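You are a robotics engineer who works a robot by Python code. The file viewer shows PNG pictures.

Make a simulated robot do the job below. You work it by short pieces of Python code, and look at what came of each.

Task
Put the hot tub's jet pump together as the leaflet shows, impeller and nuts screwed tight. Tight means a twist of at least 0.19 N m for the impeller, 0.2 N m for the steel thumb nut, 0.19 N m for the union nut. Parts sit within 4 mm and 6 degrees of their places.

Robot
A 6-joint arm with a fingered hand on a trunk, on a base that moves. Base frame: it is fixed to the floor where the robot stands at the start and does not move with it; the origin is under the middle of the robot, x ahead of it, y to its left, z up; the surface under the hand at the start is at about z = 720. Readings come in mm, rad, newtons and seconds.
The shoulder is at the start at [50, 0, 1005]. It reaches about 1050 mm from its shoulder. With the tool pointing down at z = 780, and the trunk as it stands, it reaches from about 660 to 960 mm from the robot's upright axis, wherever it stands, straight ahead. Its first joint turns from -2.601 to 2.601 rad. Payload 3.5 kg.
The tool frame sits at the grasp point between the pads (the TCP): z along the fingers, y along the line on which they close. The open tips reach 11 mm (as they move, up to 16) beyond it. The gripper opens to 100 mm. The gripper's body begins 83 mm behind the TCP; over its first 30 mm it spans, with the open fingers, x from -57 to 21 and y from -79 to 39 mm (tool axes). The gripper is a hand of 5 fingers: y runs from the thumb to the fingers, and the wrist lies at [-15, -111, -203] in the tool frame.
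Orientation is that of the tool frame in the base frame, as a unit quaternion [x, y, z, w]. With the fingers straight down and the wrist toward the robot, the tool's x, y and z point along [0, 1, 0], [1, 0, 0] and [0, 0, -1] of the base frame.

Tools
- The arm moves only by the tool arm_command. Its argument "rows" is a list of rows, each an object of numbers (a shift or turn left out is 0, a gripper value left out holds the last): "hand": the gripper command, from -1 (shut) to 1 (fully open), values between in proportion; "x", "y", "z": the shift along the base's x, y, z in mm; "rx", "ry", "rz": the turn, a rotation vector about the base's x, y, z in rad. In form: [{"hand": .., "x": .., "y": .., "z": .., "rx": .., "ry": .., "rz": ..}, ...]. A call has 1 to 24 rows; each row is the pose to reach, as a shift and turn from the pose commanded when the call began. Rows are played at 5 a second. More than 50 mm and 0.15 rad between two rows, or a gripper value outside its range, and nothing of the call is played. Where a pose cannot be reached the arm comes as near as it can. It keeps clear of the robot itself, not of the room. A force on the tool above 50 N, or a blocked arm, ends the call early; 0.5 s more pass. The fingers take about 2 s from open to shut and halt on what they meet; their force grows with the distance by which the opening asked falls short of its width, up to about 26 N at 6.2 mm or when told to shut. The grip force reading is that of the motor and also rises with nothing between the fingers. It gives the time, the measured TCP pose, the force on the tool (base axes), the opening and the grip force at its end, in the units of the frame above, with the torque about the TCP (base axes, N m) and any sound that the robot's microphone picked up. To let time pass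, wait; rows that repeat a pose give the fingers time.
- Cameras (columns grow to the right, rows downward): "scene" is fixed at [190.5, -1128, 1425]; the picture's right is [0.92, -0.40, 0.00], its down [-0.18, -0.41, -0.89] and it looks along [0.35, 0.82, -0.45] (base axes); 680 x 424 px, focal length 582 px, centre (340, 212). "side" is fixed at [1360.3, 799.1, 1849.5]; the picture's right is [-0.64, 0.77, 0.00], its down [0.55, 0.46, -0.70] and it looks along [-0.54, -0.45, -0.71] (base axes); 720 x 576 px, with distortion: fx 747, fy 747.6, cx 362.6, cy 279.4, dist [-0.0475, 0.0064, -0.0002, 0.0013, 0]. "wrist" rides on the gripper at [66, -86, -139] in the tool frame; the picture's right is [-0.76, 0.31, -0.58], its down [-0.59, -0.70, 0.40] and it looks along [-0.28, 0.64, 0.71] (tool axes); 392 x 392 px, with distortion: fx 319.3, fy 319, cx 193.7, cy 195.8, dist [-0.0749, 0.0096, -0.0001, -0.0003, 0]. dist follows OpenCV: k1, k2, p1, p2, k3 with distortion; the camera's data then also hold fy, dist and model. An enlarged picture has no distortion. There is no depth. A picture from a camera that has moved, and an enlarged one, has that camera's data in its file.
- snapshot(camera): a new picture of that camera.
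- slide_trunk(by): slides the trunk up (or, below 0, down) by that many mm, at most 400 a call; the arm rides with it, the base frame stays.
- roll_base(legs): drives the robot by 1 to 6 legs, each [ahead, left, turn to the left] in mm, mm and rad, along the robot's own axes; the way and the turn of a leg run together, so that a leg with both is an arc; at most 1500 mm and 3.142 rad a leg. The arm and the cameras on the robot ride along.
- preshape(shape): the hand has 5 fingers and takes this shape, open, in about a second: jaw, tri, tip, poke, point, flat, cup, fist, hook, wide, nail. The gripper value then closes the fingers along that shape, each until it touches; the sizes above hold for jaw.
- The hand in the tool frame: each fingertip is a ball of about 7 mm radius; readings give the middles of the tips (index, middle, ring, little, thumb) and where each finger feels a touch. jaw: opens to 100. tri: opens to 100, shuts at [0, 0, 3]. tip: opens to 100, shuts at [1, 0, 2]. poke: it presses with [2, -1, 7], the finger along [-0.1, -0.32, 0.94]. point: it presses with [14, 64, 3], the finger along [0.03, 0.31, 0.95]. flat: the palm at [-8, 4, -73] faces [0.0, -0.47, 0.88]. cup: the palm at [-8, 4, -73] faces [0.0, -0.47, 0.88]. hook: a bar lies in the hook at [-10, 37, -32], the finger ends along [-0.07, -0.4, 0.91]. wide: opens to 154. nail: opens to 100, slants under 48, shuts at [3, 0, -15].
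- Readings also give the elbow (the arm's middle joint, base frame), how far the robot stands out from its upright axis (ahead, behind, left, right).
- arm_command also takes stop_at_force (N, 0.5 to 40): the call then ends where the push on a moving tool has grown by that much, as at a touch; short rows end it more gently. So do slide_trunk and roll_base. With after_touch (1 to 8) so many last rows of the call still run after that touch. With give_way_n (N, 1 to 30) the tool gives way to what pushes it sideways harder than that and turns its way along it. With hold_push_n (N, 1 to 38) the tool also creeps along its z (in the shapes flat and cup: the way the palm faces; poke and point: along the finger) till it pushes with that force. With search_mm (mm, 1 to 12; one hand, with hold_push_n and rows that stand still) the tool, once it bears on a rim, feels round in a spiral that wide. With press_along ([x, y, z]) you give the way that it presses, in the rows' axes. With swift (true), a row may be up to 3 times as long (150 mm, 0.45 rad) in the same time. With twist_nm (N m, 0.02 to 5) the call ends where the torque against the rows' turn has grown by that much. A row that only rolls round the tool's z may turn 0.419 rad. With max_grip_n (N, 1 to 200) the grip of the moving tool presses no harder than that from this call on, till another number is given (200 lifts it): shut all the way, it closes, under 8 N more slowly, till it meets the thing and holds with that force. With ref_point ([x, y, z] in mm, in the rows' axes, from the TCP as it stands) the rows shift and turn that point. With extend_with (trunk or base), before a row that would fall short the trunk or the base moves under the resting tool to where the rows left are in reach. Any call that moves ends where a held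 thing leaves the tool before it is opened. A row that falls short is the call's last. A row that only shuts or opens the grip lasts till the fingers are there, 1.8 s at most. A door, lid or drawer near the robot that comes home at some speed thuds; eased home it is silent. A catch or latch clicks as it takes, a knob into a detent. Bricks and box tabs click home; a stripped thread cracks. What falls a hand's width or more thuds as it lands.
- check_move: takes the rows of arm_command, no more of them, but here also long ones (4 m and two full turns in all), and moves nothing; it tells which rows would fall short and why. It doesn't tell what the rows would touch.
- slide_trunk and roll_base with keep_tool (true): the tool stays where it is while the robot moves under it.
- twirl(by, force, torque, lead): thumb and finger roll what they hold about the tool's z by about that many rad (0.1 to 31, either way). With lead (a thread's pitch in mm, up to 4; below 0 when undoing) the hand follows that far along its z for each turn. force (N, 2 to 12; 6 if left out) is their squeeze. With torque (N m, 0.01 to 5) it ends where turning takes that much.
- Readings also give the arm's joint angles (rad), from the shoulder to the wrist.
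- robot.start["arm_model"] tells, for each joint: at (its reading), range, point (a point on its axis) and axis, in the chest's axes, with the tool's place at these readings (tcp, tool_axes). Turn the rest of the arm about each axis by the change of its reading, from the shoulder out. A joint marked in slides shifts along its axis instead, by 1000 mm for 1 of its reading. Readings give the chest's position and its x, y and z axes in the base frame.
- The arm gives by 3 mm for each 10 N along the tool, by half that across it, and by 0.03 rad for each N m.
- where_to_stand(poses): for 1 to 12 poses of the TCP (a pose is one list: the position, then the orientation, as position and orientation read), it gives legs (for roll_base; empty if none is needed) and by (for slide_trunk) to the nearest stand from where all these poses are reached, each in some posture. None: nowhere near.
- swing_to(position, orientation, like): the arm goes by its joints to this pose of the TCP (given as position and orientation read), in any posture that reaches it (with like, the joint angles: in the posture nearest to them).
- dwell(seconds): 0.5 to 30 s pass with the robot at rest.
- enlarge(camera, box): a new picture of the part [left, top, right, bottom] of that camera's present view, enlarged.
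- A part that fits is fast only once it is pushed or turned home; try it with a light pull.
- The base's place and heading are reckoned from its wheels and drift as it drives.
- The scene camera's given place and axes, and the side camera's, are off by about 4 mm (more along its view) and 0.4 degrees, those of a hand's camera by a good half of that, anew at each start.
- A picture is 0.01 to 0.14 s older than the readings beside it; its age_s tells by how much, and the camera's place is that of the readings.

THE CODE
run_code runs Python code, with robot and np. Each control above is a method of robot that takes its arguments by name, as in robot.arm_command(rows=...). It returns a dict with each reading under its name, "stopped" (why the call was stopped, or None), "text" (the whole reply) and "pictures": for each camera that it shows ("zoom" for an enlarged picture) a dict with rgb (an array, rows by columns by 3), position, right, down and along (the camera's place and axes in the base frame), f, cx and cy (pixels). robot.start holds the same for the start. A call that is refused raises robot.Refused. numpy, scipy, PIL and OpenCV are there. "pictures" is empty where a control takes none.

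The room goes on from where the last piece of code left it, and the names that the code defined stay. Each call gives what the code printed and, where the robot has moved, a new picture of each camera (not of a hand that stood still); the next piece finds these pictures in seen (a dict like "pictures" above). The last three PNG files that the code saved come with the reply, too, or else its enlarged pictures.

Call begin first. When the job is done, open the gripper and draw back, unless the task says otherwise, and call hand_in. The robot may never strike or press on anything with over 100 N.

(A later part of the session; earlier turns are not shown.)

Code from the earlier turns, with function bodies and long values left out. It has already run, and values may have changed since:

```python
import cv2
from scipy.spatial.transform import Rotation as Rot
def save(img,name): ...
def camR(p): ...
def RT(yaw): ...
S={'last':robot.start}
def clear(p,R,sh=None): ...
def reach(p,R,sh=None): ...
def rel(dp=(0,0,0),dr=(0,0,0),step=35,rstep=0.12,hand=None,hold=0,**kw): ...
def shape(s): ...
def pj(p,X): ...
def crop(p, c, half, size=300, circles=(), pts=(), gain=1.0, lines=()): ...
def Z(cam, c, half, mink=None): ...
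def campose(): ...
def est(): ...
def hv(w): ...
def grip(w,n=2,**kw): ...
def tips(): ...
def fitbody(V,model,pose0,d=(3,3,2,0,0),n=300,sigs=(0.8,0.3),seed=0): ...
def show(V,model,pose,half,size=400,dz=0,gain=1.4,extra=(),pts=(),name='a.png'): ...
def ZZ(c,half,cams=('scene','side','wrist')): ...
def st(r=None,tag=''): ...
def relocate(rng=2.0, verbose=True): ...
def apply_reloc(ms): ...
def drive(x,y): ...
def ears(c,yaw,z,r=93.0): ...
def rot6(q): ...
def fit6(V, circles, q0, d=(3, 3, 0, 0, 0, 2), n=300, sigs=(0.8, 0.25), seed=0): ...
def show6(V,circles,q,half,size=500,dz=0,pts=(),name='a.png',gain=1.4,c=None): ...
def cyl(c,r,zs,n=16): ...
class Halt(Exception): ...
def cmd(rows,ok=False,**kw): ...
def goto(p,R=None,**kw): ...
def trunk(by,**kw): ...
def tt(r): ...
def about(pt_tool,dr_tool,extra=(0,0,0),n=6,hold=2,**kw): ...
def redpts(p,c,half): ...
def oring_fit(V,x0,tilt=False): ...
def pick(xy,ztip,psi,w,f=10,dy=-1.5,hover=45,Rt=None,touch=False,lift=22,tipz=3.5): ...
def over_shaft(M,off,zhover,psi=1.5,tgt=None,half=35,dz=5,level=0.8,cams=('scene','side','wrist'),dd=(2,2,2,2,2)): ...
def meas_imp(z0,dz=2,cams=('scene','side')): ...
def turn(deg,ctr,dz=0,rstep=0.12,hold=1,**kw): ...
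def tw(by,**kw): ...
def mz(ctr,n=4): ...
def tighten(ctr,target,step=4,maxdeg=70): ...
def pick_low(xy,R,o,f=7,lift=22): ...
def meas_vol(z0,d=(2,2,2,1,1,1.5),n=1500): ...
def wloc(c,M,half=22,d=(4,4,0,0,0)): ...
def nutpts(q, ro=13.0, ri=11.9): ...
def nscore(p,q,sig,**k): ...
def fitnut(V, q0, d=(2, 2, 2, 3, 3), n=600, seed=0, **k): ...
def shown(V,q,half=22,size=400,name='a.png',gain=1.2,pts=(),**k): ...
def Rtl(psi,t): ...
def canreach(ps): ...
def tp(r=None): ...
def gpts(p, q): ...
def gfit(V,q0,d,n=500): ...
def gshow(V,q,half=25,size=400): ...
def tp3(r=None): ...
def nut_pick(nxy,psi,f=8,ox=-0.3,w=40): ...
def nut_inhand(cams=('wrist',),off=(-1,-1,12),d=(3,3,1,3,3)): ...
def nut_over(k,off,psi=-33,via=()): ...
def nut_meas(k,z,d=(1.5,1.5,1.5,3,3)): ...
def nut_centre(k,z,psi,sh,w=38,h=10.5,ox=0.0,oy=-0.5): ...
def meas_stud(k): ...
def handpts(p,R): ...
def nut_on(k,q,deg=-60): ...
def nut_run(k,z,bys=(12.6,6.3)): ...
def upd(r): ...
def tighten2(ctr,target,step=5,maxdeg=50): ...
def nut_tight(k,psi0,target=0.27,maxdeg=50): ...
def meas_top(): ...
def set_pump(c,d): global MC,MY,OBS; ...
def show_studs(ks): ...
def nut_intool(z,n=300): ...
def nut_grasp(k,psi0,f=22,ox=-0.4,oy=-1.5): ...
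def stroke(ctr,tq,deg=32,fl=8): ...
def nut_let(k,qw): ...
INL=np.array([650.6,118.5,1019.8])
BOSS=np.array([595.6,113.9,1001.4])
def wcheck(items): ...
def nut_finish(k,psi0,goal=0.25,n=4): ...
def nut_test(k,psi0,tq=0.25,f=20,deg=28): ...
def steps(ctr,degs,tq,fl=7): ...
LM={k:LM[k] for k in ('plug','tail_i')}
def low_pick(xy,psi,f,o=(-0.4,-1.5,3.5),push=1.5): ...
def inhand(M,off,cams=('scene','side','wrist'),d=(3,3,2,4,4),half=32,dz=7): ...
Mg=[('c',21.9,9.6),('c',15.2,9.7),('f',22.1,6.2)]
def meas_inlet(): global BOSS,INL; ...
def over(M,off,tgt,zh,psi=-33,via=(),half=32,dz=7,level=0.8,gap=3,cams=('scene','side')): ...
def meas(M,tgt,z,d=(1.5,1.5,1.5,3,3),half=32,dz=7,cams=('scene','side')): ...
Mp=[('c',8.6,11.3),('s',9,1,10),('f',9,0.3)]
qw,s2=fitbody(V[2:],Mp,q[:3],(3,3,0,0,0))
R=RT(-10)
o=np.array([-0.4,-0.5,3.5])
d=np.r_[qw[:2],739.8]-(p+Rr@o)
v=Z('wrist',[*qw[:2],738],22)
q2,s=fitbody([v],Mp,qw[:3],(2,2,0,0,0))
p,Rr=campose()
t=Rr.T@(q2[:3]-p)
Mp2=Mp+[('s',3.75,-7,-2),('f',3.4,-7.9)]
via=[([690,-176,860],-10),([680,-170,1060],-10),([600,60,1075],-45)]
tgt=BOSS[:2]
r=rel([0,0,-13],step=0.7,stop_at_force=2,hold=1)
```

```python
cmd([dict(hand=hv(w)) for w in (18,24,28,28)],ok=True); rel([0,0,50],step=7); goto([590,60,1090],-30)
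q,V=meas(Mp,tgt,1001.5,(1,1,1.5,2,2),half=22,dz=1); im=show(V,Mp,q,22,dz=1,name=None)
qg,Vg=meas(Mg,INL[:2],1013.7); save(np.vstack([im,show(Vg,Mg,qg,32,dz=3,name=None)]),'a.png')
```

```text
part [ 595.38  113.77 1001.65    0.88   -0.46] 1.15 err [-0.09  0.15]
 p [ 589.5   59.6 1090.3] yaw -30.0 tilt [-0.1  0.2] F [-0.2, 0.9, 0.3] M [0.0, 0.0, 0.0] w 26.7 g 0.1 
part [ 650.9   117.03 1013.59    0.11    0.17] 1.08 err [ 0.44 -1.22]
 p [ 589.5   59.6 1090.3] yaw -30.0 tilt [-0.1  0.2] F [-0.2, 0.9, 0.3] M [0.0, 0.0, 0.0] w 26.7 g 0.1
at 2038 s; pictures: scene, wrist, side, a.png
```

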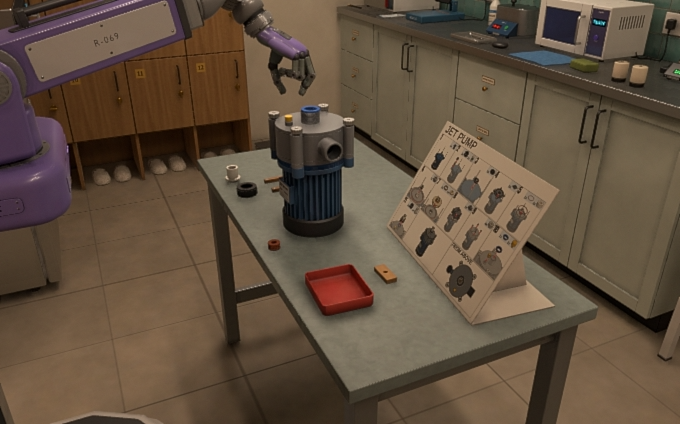

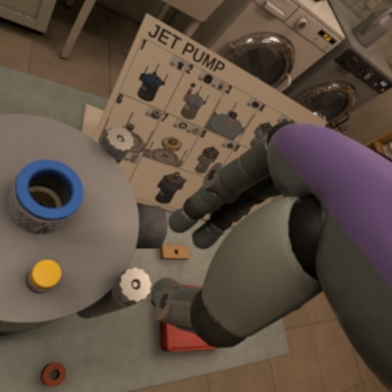

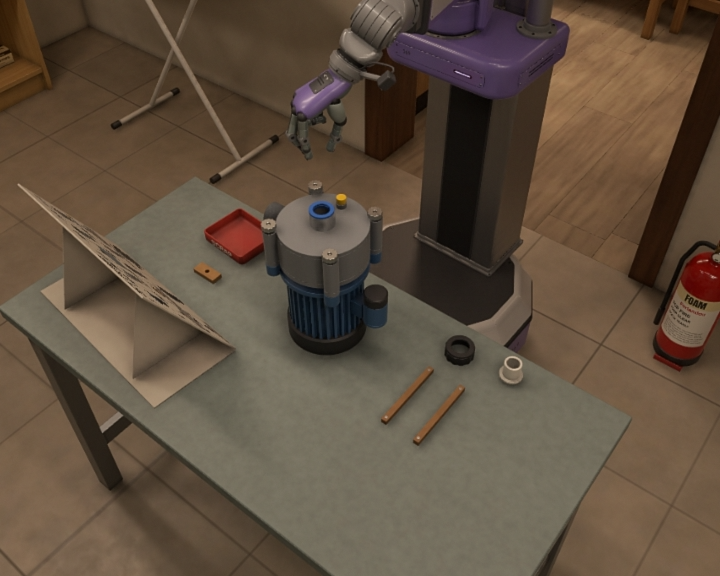

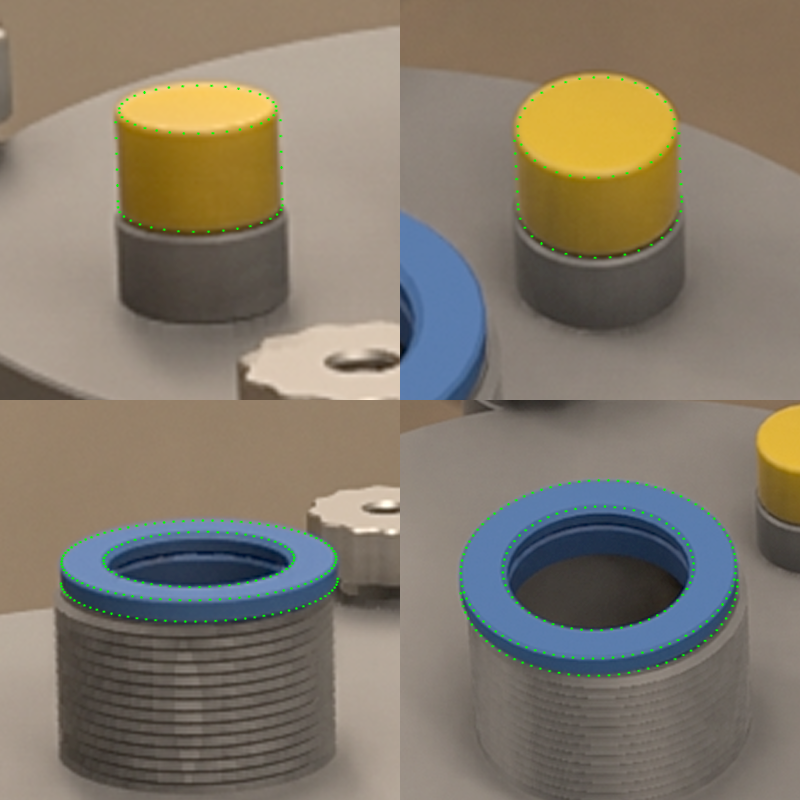

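```python
grip(56,max_grip_n=200); R=RT(-70); o=np.array([-0.4,-2.0,3.5])
goto(np.r_[INL[:2],1070]-R@o,R); goto(np.r_[INL[:2],1050]-R@o,R,step=10,hold=1)
v=Z('wrist',qg[:3]+[0,0,8],32); qw,s=fitbody([v],Mg,qg[:3],(3,3,0,0,0)); e=qw[:2]-qg[:2]; print(e,s)
p,Rr=est(); rel(np.r_[INL[:2]+e,1030]-(p+Rr@o),step=7,hold=1); p,Rr=est(); r=rel((np.r_[INL[:2]+e,1020.0]-(p+Rr@o))*[.6,.6,1],step=1.5,hold=1,stop_at_force=2); tp3()
r=cmd([dict(hand=-1)]*9,max_grip_n=3); tp3(); st()
cmd([dict(hand=hv(w)) for w in (46,50,56,56)],ok=True); rel([0,0,50],step=7); goto([620,60,1090],-30)
qg,Vg=meas(Mg,INL[:2],1013.7)
```

```text
[ 0.58 -0.64] 0.8629711714354051
   tips [[9.3, 34.0, 3.7], [-8.8, 34.8, 4.7], [-0.5, -36.1, 3.4]] touch None g 0.1 z [1019.44 1018.42 1019.68]
   tips [[8.0, 13.6, 2.8], [-9.3, 16.3, 3.6], [0.2, -25.7, 2.0]] touch None g 2.4 z [1025.91 1025.11 1026.83]
 p [ 651.7  113.3 1029.4] yaw -70.1 tilt [-0.2  0.2] F [0.09, -0.38, 8.72] M [-0.16, -0.09, -0.16] w 23.6 g 2.4 
part [ 649.39  117.15 1010.47    0.59    1.92] 0.86 err [-1.07 -1.11]
 p [ 619.6   59.6 1090.4] yaw -30.1 tilt [ 0.2 -0.1] F [-0.6, 0.4, 0.1] M [0.03, -0.03, 0.0] w 55.9 g 0.1
at 2055 s; pictures: scene, wrist, side, a.png
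```

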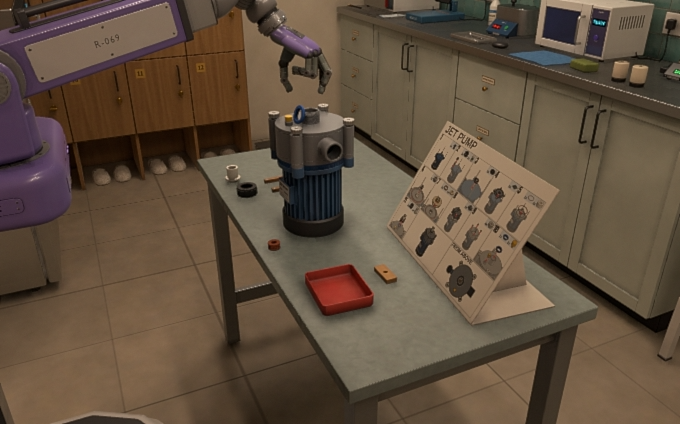

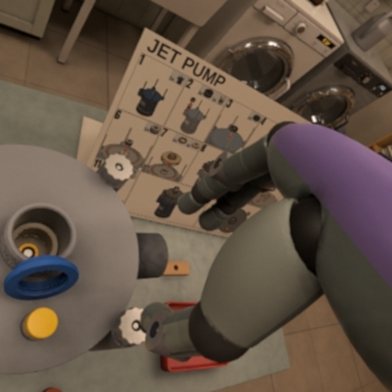

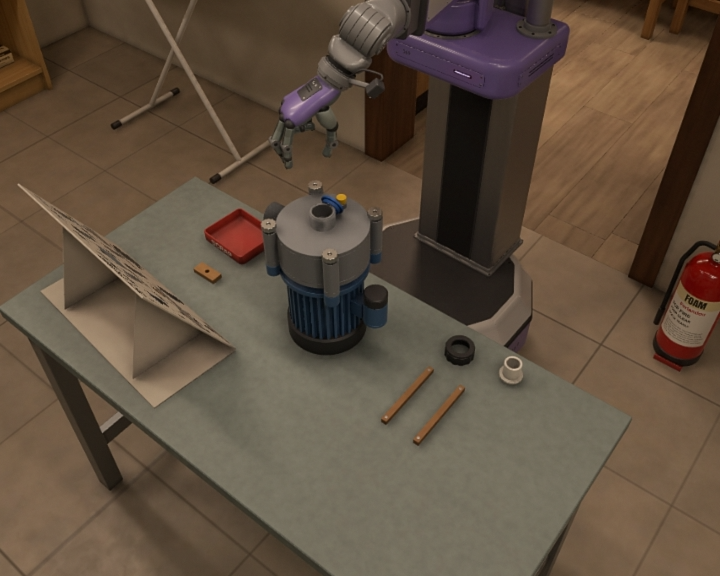

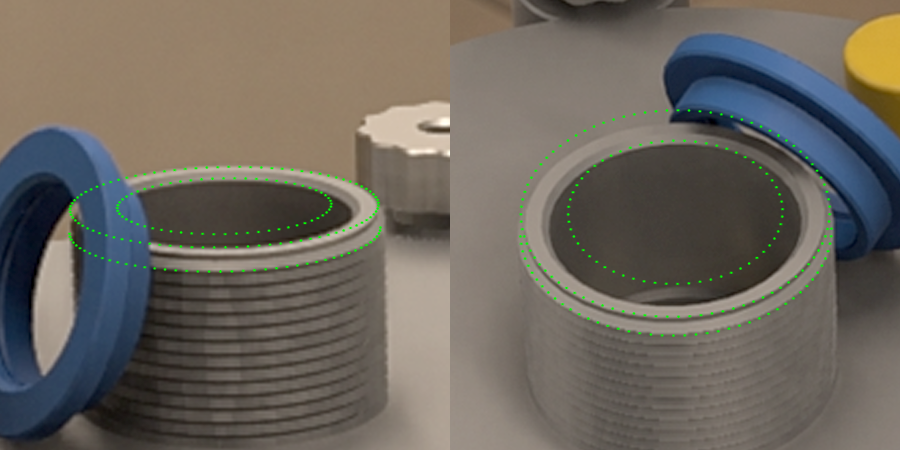

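```python
gpts_nut=gpts
def gpts(p,q):
    az,el=np.radians(q[3:5]); a=np.array([np.cos(el)*np.cos(az),np.cos(el)*np.sin(az),np.sin(el)]); o=np.array(q[:3])
    d=p['position']-o; side=d@a; e1=d-side*a; e1/=np.linalg.norm(e1); e2=np.cross(a,e1); P=[];T=[]
    full=np.linspace(0,2*np.pi,70,endpoint=False); half=np.linspace(-1.5,1.5,35)
    L=[(22.0,1.7,full if side>0 else half),(22.0,-1.6,half if side>0 else full)]+([(15.0,1.8,full)] if side>0 else [(16.3,-7.7,full)])
    for r,h,th in L:
        P.append(o+h*a+r*(np.cos(th)[:,None]*e1+np.sin(th)[:,None]*e2)); T.append(-np.sin(th)[:,None]*e1+np.cos(th)[:,None]*e2)
    return np.vstack(P),np.vstack(T)
c=np.array([620,110,1013.]); V=ZZ(c,42); q,s=gfit(V,[*c,195,15],(5,6,2,15,12),n=4000); q,s=gfit(V,q,(1,1,1,3,3),n=300); print(q,s); gshow(V,q,half=38,size=450)
```

```text
[ 621.3   115.96 1013.35  186.33   19.02] 0.9301602789467424
at 2055 s; pictures: a.png
```

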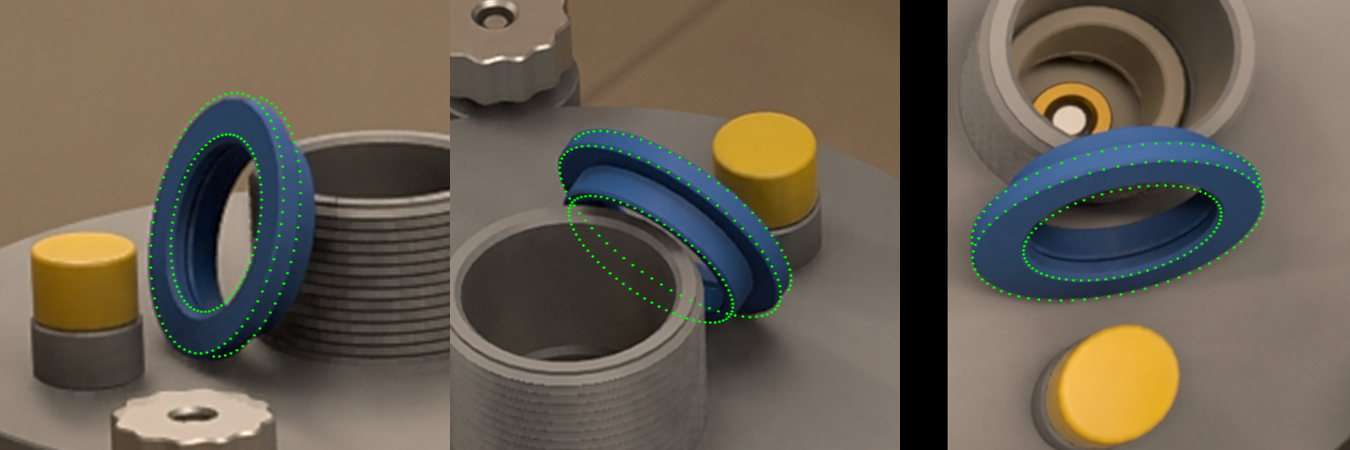

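```python
qg0=q.copy(); shape('tip'); grip(54,max_grip_n=200); print(S['last']['fingertips'])
psi=qg0[3]-270; T0=22; R=Rtl(psi,T0); o=np.array([0,-0.5,3.5]); g=qg0[:3]
ps=[(g+[0,0,70]-R@o,R),(g-R@o,R),(g+[0,0,45]-R@o,R)]+[(np.r_[INL[:2],1060],Rtl(a,t)) for a,t in ((-60,10),(-30,0),(-5,-20),(0,-49))]+[(np.r_[INL[:2],1022],Rtl(0,-49))]
print(canreach(ps)[:300]); print([round(clear(*a)) for a in ps])
goto(g+[0,0,75]-R@o,R); goto(g+[0,0,38]-R@o,R,step=10,hold=1); st()
V=ZZ(g,42); qw,s=gfit(V[2:],qg0,(2,2,0,0,0),n=200); print('wrist off',qw[:3]-qg0[:3],s); gshow(V,qg0,half=45,size=450)
```

```text
[[-0.4, 33.8, 4.1], [-9.4, -12.5, -32.0], [-24.5, -16.9, -41.1], [-32.6, -15.5, -48.5], [-0.1, -35.3, 2.8]]
every row is in reach
fingertips at the last pose, as now bent (base frame): [[678.0, 100.0, 1018.0], [633.0, 123.0, 1049.0], [628.0, 120.0, 1066.0], [629.0, 119.0, 1078.0], [609.0, 103.0, 1019.0]]
[141, 73, 116, 112, 115, 114, 101, 65]
 p [ 620.2  114.7 1053.5] yaw -83.8 tilt [21.1  2.4] F [0.4, -0.5, 0.5] M [0.03, -0.01, 0.02] w 54.4 g 0.2 
wrist off [0.32 0.08 0.  ] 0.8441267026399214
at 2062 s; pictures: scene, wrist, side, a.png
```

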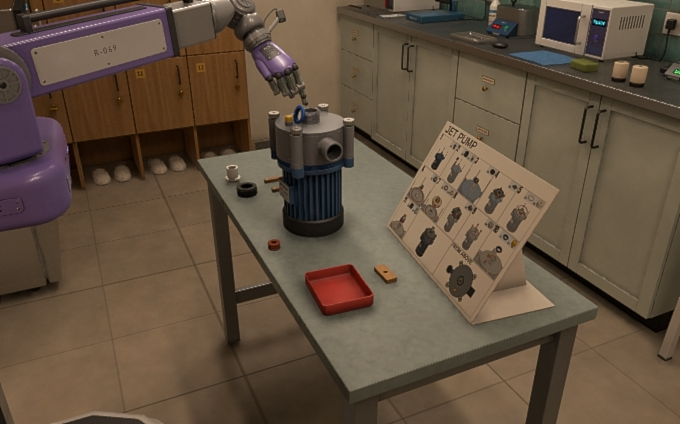

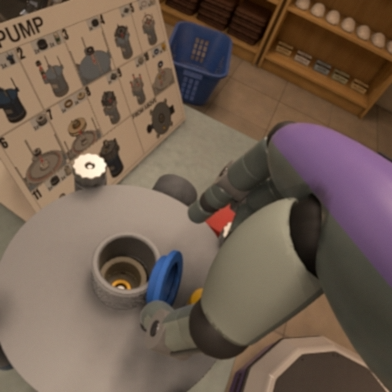

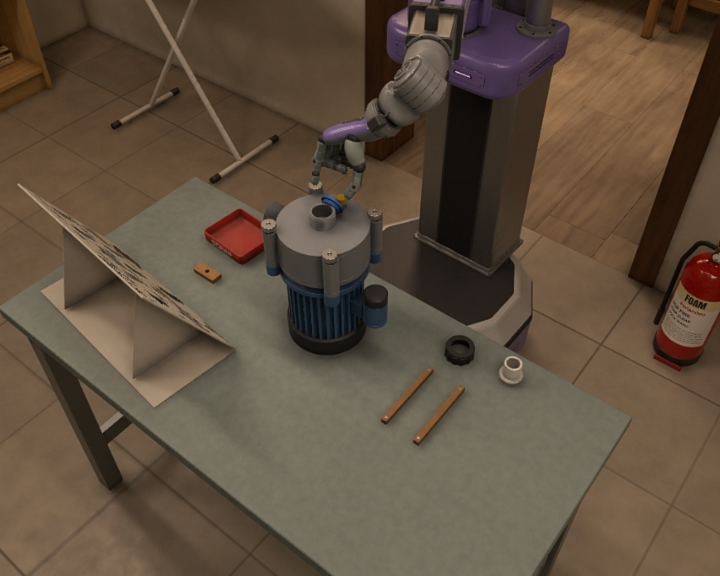

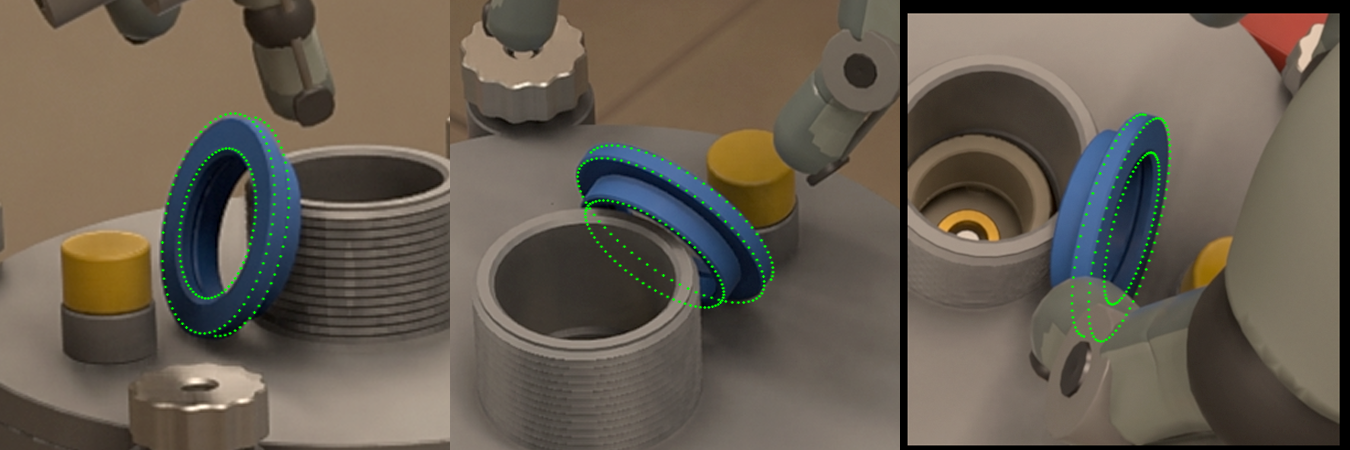

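```python
az,el=np.radians(qg0[3:5]); nrm=np.array([np.cos(el)*np.cos(az),np.cos(el)*np.sin(az),np.sin(el)])
gt=qw[:3]-0.3*nrm; p,Rr=est(); r=rel(gt+[0,0,10]-(p+Rr@o),step=4,hold=1,stop_at_force=2); print(r['stopped'])
p,Rr=est(); r=rel((gt-(p+Rr@o))*[.7,.7,1],step=1.5,hold=1,stop_at_force=2); print(r['stopped'])
for i in range(4):
    V=ZZ(g,42,('wrist',)); qw,s=gfit(V,qg0,(2,2,0,0,0),n=200); p,Rr=campose(); e=qw[:3]-0.3*nrm-(p+Rr@o); print('along normal',round(e@nrm,2),'tool',Rr.T@e,round(s,2))
    if abs(e@nrm)<0.5 and np.linalg.norm(e)<1.6: break
    rel(e*0.8,hold=1)
tp(); V=ZZ(g,42); T_=tips()[[0,4]]; save(np.hstack([crop(v,g,45,450,gain=1.3,pts=list(T_)) for v in V]),'a.png')
```

```text
None
None
along normal 0.83 tool [ 0.3  -0.48 -1.63] 0.94
along normal -0.45 tool [-0.08  0.74  0.78] 0.95
   tips [[-0.4, 33.8, 4.1], [-0.1, -35.3, 2.8]] touch None g 0.0 z [1013.06 1014.57]
at 2066 s; pictures: scene, wrist, side, a.png
```

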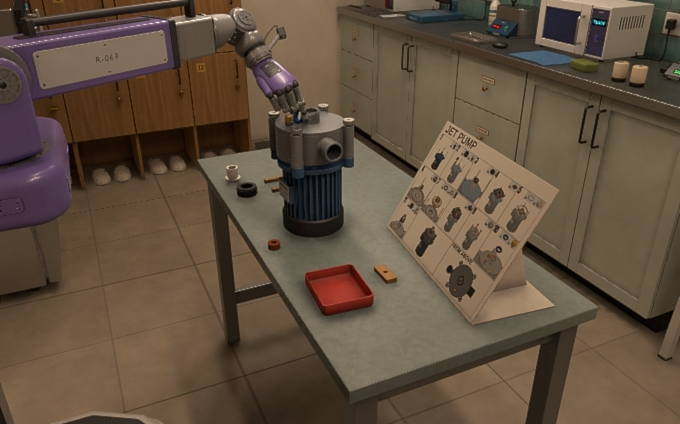

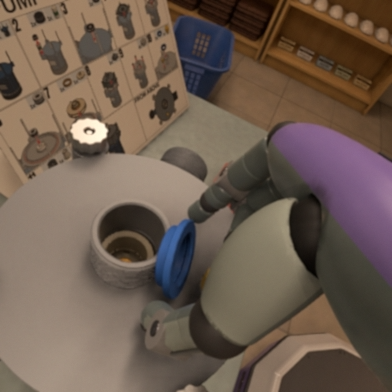

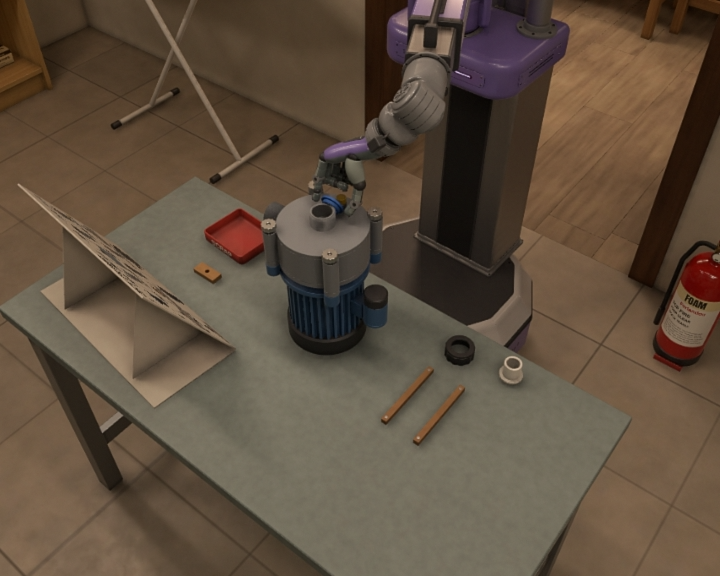

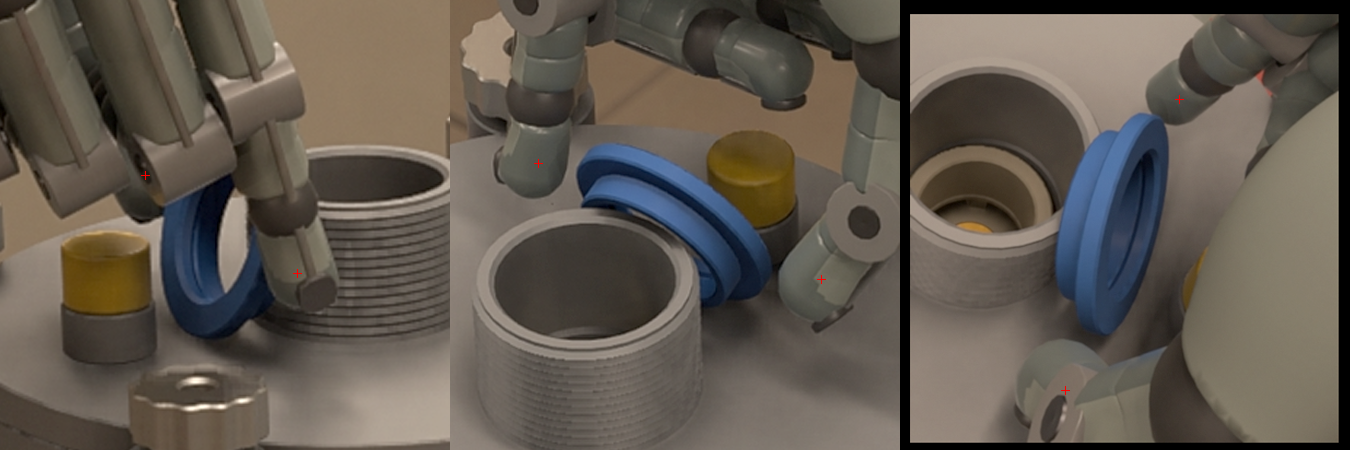

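```python
r=cmd([dict(hand=-1)]*9,max_grip_n=3); tp(); st()
r=rel(np.array([0,0,4.])+1.5*nrm,step=1.5,hold=1); tp(); st()
V=ZZ(g,42); q,s=gfit(V,qg0+np.r_[1.5*nrm+[0,0,4],0,0],(3,3,3,8,8),n=1500); print(q,s); gshow(V,q,half=42,size=450); p,Rr=est(); print('in tool',Rr.T@(q[:3]-p))
```

```text
tips [[1.0, 22.9, 3.2], [-0.4, -29.7, 3.3]] touch [[1.1, 19.0, 2.8], [1.3, -24.4, 4.9]] g 3.1 z [1014.41 1013.94]
 p [ 618.5  114.9 1016.8] yaw -83.8 tilt [21.1  2.4] F [-0.08, -0.12, -0.08] M [0.02, 0.0, 0.0] w 41.2 g 3.1 
 p [ 618.9  115.3 1020.7] yaw -83.8 tilt [21.1  2.4] F [0.1, -0.5, 0.0] M [0.01, -0.03, 0.03] w 27.1 g 0.1 stopped in row 5: the held thing left the tool; the commanded pose is now the measured one
Traceback (most recent call last):
  File "code184", line 2, in <module>
    r=rel(np.array([0,0,4.])+1.5*nrm,step=1.5,hold=1); tp(); st()
  File "code6", line 54, in rel
    r=cmd(rows,**kw)
  File "code61", line 7, in cmd
    if not exp: st(); raise Halt(r['stopped'])
                      ^^^^^^^^^^^^^^^^^^^^^^^^
Halt: stopped in row 5: the held thing left the tool; the commanded pose is now the measured one
at 2070 s; pictures: scene, wrist, side
```

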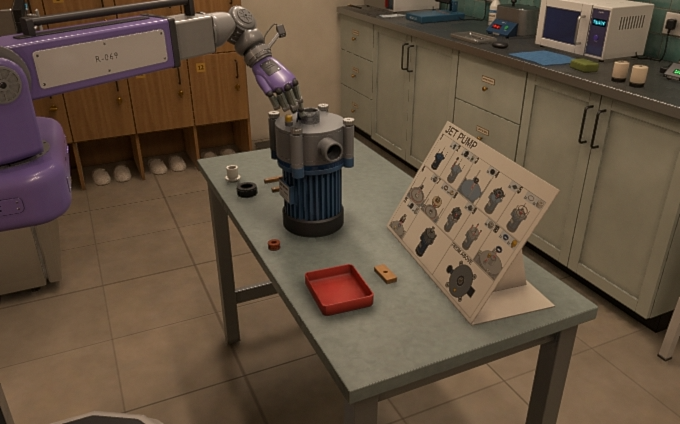

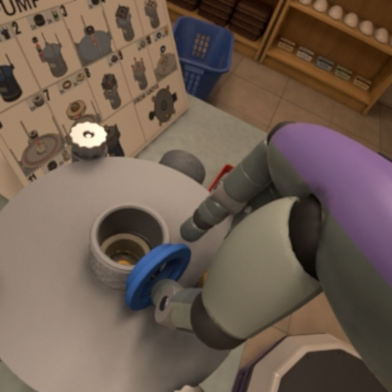

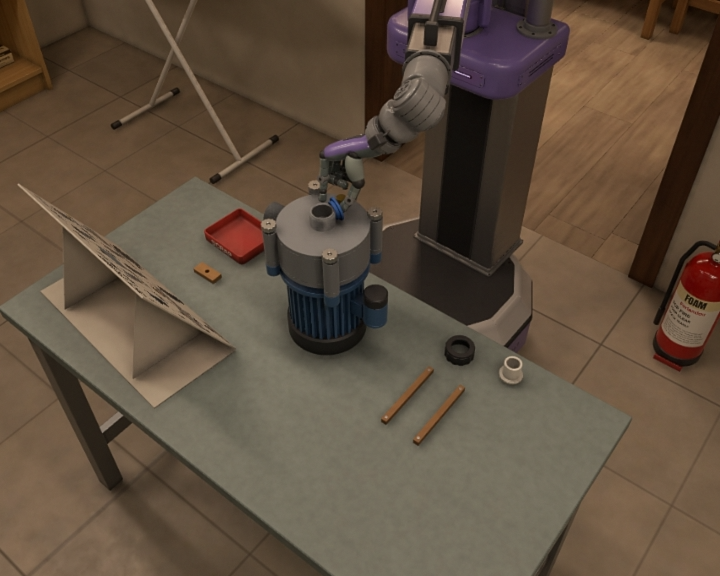

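```python
print(S['last']['fingertips'],S['last'].get('touch')); T_=tips()[[0,4]]; print(T_)
c=np.array([625,130,1013.]); V=ZZ(c,45); q,s=gfit(V,[*c,160,19],(5,7,1.5,18,10),n=5000); q,s=gfit(V,q,(1,1,1,3,3),n=300); print(q,s); gshow(V,q,half=42,size=450)
```

```text
[[0.4, 19.9, 4.2], [-8.2, -12.0, -31.9], [-24.3, -16.6, -41.5], [-33.3, -15.3, -49.3], [-0.4, -23.4, 2.5]] None
[[ 623.01   96.09 1017.04]
 [ 617.    138.99 1018.46]]
[ 625.    129.75 1012.71  157.85   10.38] 0.9633271858409795
at 2071 s; pictures: a.png
```

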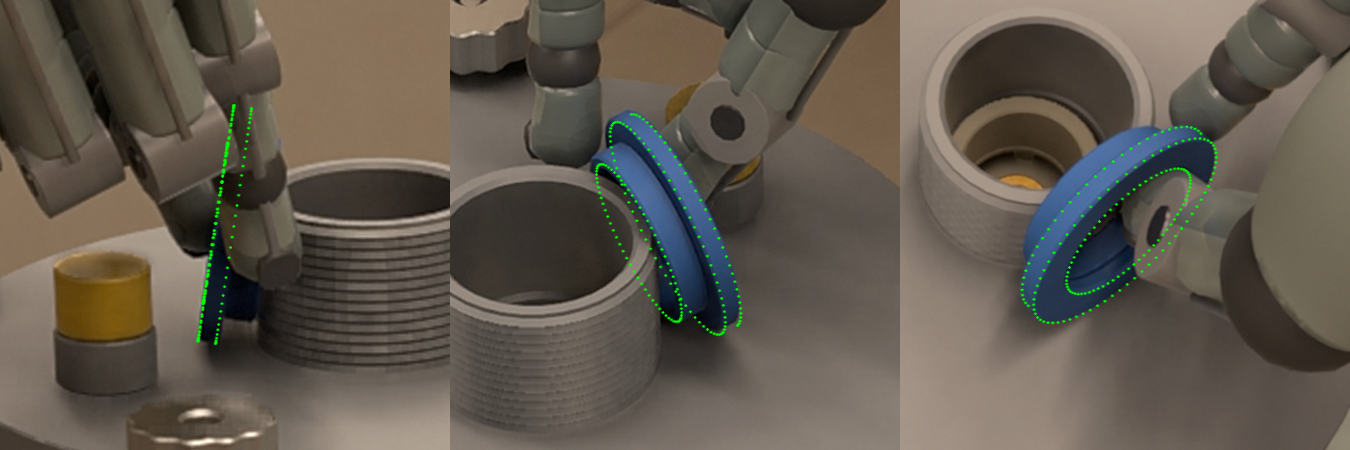

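```python
def nrm_of(q): az,el=np.radians(q[3:5]); return np.array([np.cos(el)*np.cos(az),np.cos(el)*np.sin(az),np.sin(el)])
n_=nrm_of(q); r=rel(3*n_+[0,0,3],step=2,hand=hv(34),hold=1,ok=True); r=rel([0,0,55],step=5,hand=hv(36)); grip(54)
goto([600,40,1100],-20)
V=ZZ(q[:3],45); qg0,s=gfit(V,q,(2,2,1,5,5),n=1500); print(qg0,s); gshow(V,qg0,half=40,size=450)
g=qg0[:3]; psi=qg0[3]-90
for ps_,t0 in ((psi,-38),(psi-180,25)):
    t1=t0+(90-qg0[4])*(1 if t0<0 else -1)
    ps=[(g+[0,0,70],Rtl((ps_-20)/2,t0/2)),(g+[0,0,70],Rtl(ps_,t0)),(g,Rtl(ps_,t0)),(g+[0,0,20],Rtl(ps_,(t0+t1)/2)),(np.r_[INL[:2],1025],Rtl(ps_,t1))]
    print(round(ps_),t0,round(t1),[reach(*a) for a in ps[2:]],canreach(ps)[:260])
```

```text
[ 625.47  129.95 1012.85  153.63   11.62] 0.8694581703705667
64 -38 40 [{'ext': 471, 'elev': -2, 'j6': 37}, {'ext': 576, 'elev': 4, 'j6': 74}, {'ext': 706, 'elev': -2, 'j6': 99}] would fall short: row 2, 3 (row 2: joint 3 at its end (1 is at the shoulder); short by 1.0 mm and 0.279 rad; another posture of the arm reaches the last pose; with extend_with the robot looks for a place from which the rows are in reach)
fingertips at the last
-116 25 -53 [{'ext': 651, 'elev': -1, 'j6': 108}, {'ext': 734, 'elev': 3, 'j6': 128}, {'ext': 840, 'elev': -3, 'j6': 149}] would fall short: row 4, 5 (row 4: joint 5 at its end (1 is at the shoulder); short by 12.0 mm and 0.436 rad; no clear posture reaches the last pose from here; with extend_with the robot looks for a place from which the rows are in reach)
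fingertips at the las
at 2079 s; pictures: scene, wrist, side, a.png
```

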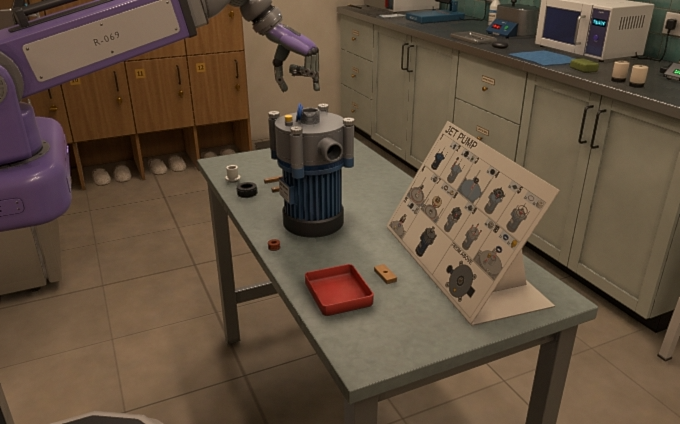

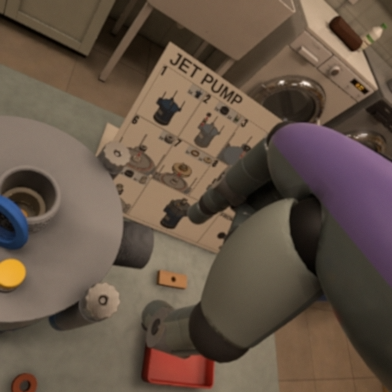

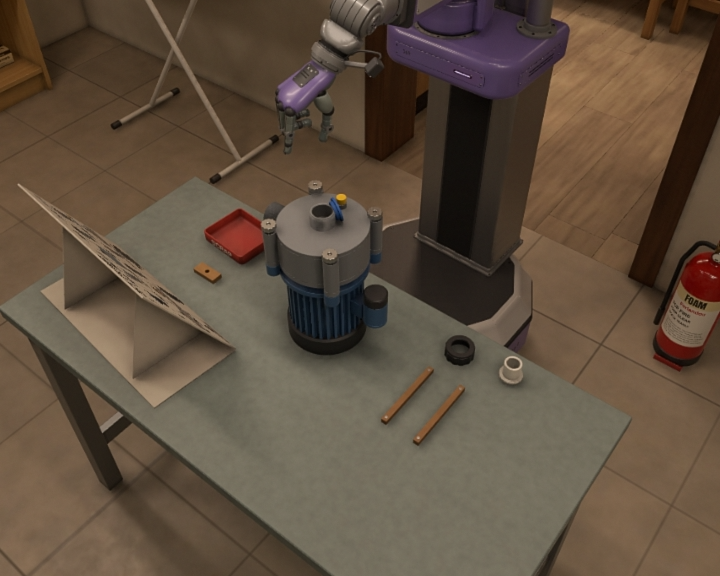

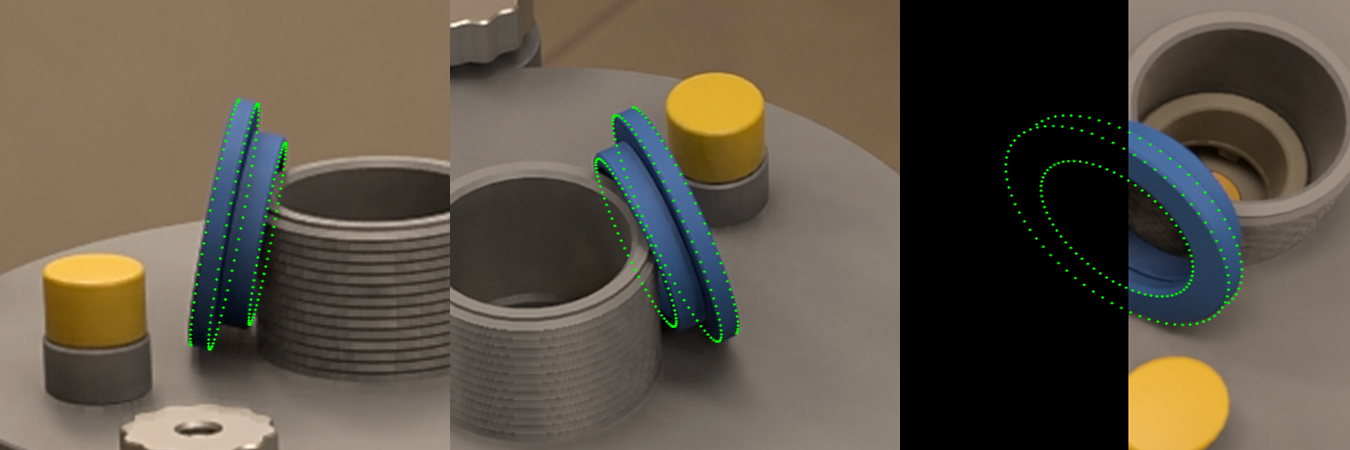

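```python
drive(-80,-60); goto([620,60,1100],-30)
LM.pop('plug',None); ms=[relocate(5)]; apply_reloc(ms)
psi=qg0[3]-90; T0=-34; T1=T0+90-qg0[4]; R=Rtl(psi,T0); o=np.array([0,-0.7,3.5])
ps=[(g+[0,0,80],Rtl(20,-15)),(g+[0,0,70],R),(g,R),(g+[0,0,20],Rtl(psi,(T0+T1)/2)),(np.r_[INL[:2],1025],Rtl(psi,T1))]
t=canreach(ps); print(t[:200],[round(clear(*a)) for a in ps]); assert t.startswith('every')
goto(*ps[0]); goto(g+[0,0,70]-R@o,R); goto(g+[0,0,38]-R@o,R,step=10,hold=1); st()
V=ZZ(g,42); qw,s=gfit(V[2:],qg0,(3,3,0,0,0),n=300); print('wrist off',qw[:3]-qg0[:3],s); gshow(V,qg0,half=45,size=450)
```

```text
p [ 544.8   35.7 1100.2] yaw -19.7 tilt [0.1 0.3] F [0.8, 0.0, 0.1] M [0.03, -0.03, 0.01] w 56.7 g 0.0 
[-90.7, -56.8, -0.021]
landmarks 2 res [0. 0.] true-est [-0.3   0.4   0.41] dyaw 0.15
TW [ 7.6  -3.22  0.  ] 1.6241994260937411
every row is in reach
fingertips at the last pose, as now bent (base frame): [[659.0, 134.0, 1022.0], [665.0, 79.0, 1042.0], [680.0, 67.0, 1038.0], [690.0, 63.0, 1037.0], [628.0, 74.0, 1023.0]] [152, 138, 77, 85, 48]
 p [ 624.1  132.  1053.3] yaw 63.8 tilt [ 28.8 -14.2] F [0.8, -0.6, -0.5] M [0.01, -0.04, -0.01] w 56.7 g 0.1 
wrist off [-1.07  0.24  0.  ] 1.0456105359556003
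at 2087 s; pictures: scene, wrist, side, a.png
```

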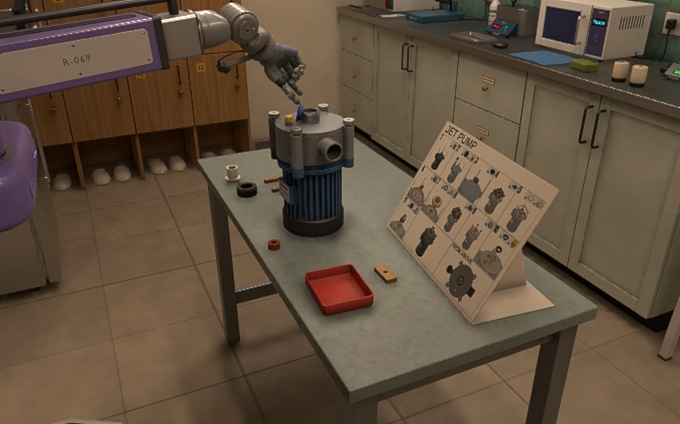

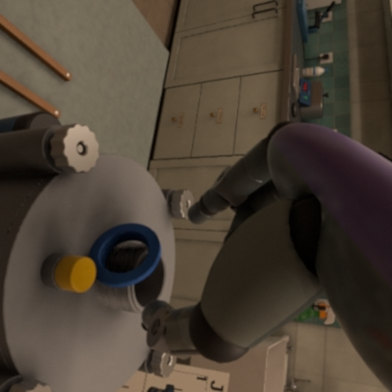

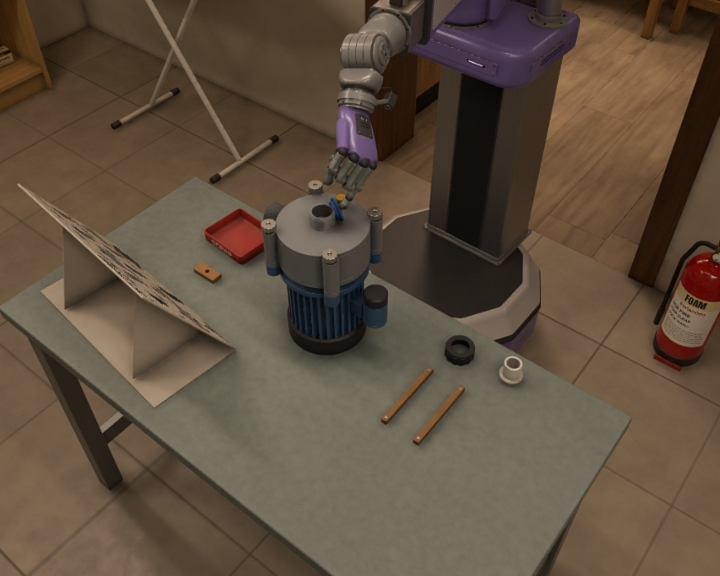

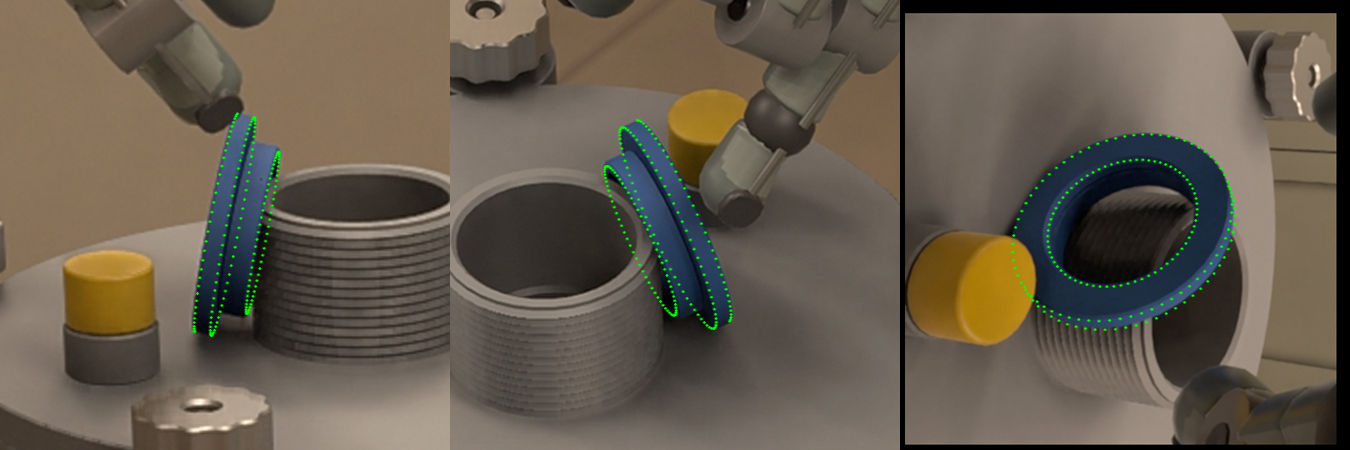

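```python
nrm=nrm_of(qg0); gt=qg0[:3]-0.4*nrm+[-0.5,0.1,0]
p,Rr=est(); r=rel(gt+[0,0,12]-(p+Rr@o),step=4,hold=1,stop_at_force=2); print(r['stopped'])
p,Rr=est(); r=rel((gt-(p+Rr@o))*[.7,.7,1],step=1.5,hold=1,stop_at_force=2); print(r['stopped'])
def tipview(q,half=40,size=550,cams=('scene','side'),rb=6.8):
    V=ZZ(q[:3],half+4,cams); p,Rr=est(); ft=np.array(S['last']['fingertips']); T_=[p+Rr@np.array([0,ft[i,1],3.5]) for i in (0,4)]; n=nrm_of(q)
    print('tips along normal',[round((t-q[:3])@n,2) for t in T_],'centre err tool',Rr.T@(q[:3]-(T_[0]+T_[1])/2)); ims=[]
    for v in V:
        im=crop(v,q[:3],half,size,circles=[(0,0,0,0)],gain=1.5); uv=pj(v,q[:3])[0]; s=size/(2*half*v['f']/((q[:3]-v['position'])@camR(v)[2])); f=lambda P:(pj(v,P)-uv)*s+size/2-0.5
        for u in f(gpts(v,q)[0]): cv2.circle(im,(int(u[0]*16),int(u[1]*16)),10,(0,255,0),-1,cv2.LINE_AA,4)
        for t in T_:
            d=t-v['position']; d/=np.linalg.norm(d); e1=np.cross(d,[0,0,1.]); e1/=np.linalg.norm(e1); e2=np.cross(d,e1); th=np.linspace(0,6.28,40)
            for u in f(np.vstack([t,t+rb*(np.cos(th)[:,None]*e1+np.sin(th)[:,None]*e2)])): cv2.circle(im,(int(u[0]*16),int(u[1]*16)),14,(255,60,60),-1,cv2.LINE_AA,4)
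        ims.append(im)
    save(np.hstack(ims),'a.png')
tipview(qg0)
```

```text
None
None
tips along normal [np.float64(-0.52), np.float64(-0.72)] centre err tool [-0.19 -1.61 -1.06]
at 2091 s; pictures: scene, wrist, side, a.png
```

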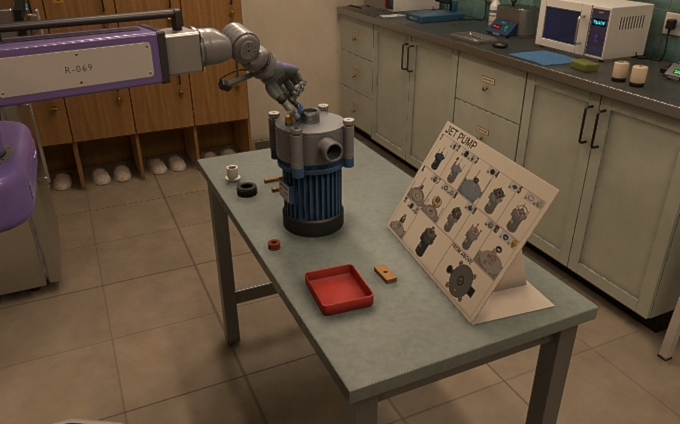

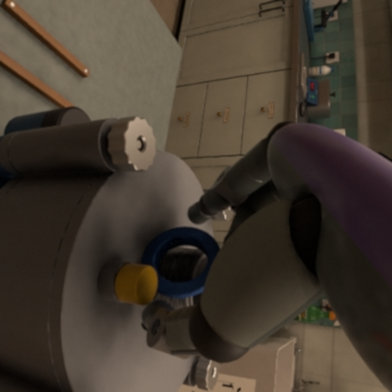

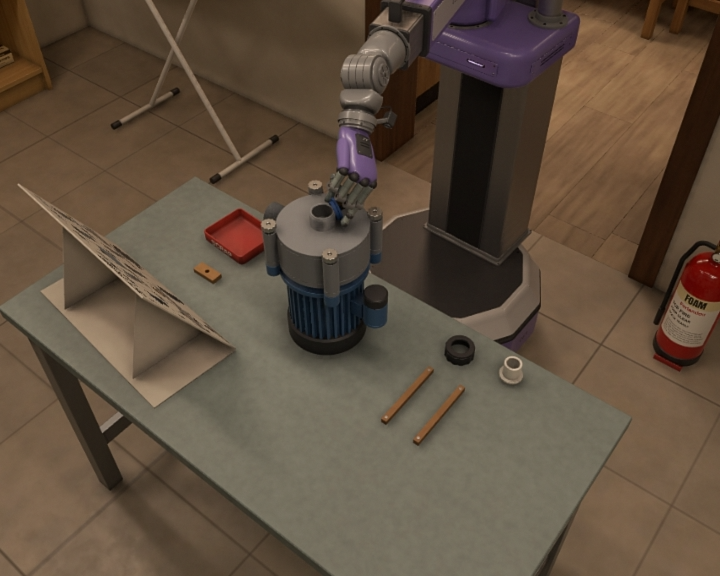

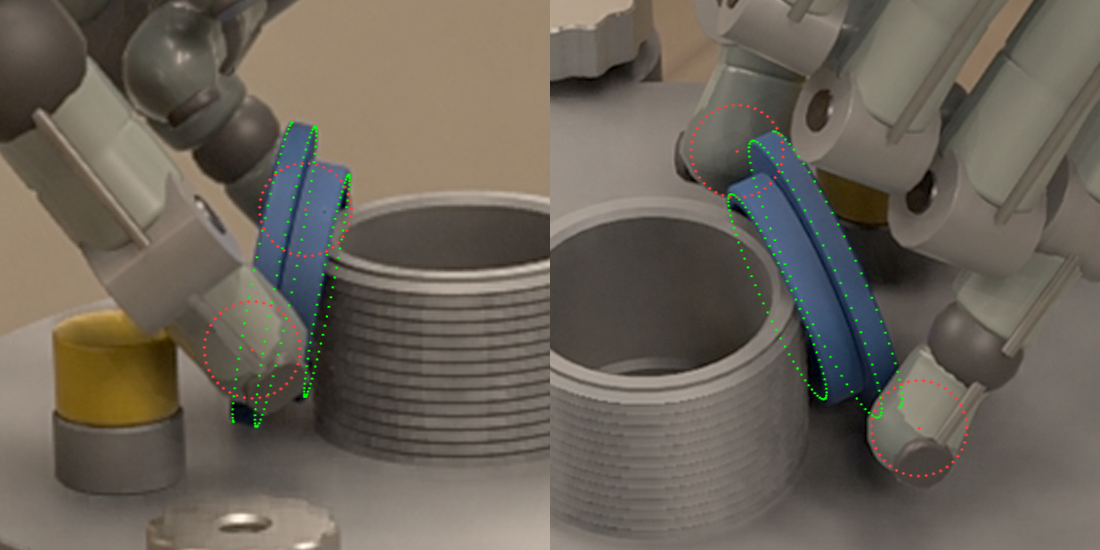

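```python
p,Rr=est(); rel(Rr@[0,-1.5,0]+[0,0,0.7]+0.7*nrm,hold=2); grip(44,n=3); tp()
V=ZZ(g,44,('scene','side')); q,s=gfit(V,qg0,(1,1,0.5,2,2),n=200); print(q-qg0)
tipview(qg0)
```

```text
tips [[-0.6, 28.5, 4.5], [-0.1, -26.1, 2.0]] touch [[0.5, 23.3, 2.8], [-0.2, -19.7, 2.6]] g 3.2 z [1012.76 1014.55]
[ 0.48  1.53 -0.33 -3.07 -0.72]
tips along normal [np.float64(0.42), np.float64(0.27)] centre err tool [ 0.01 -1.14  0.48]
at 2097 s; pictures: scene, wrist, side, a.png
```

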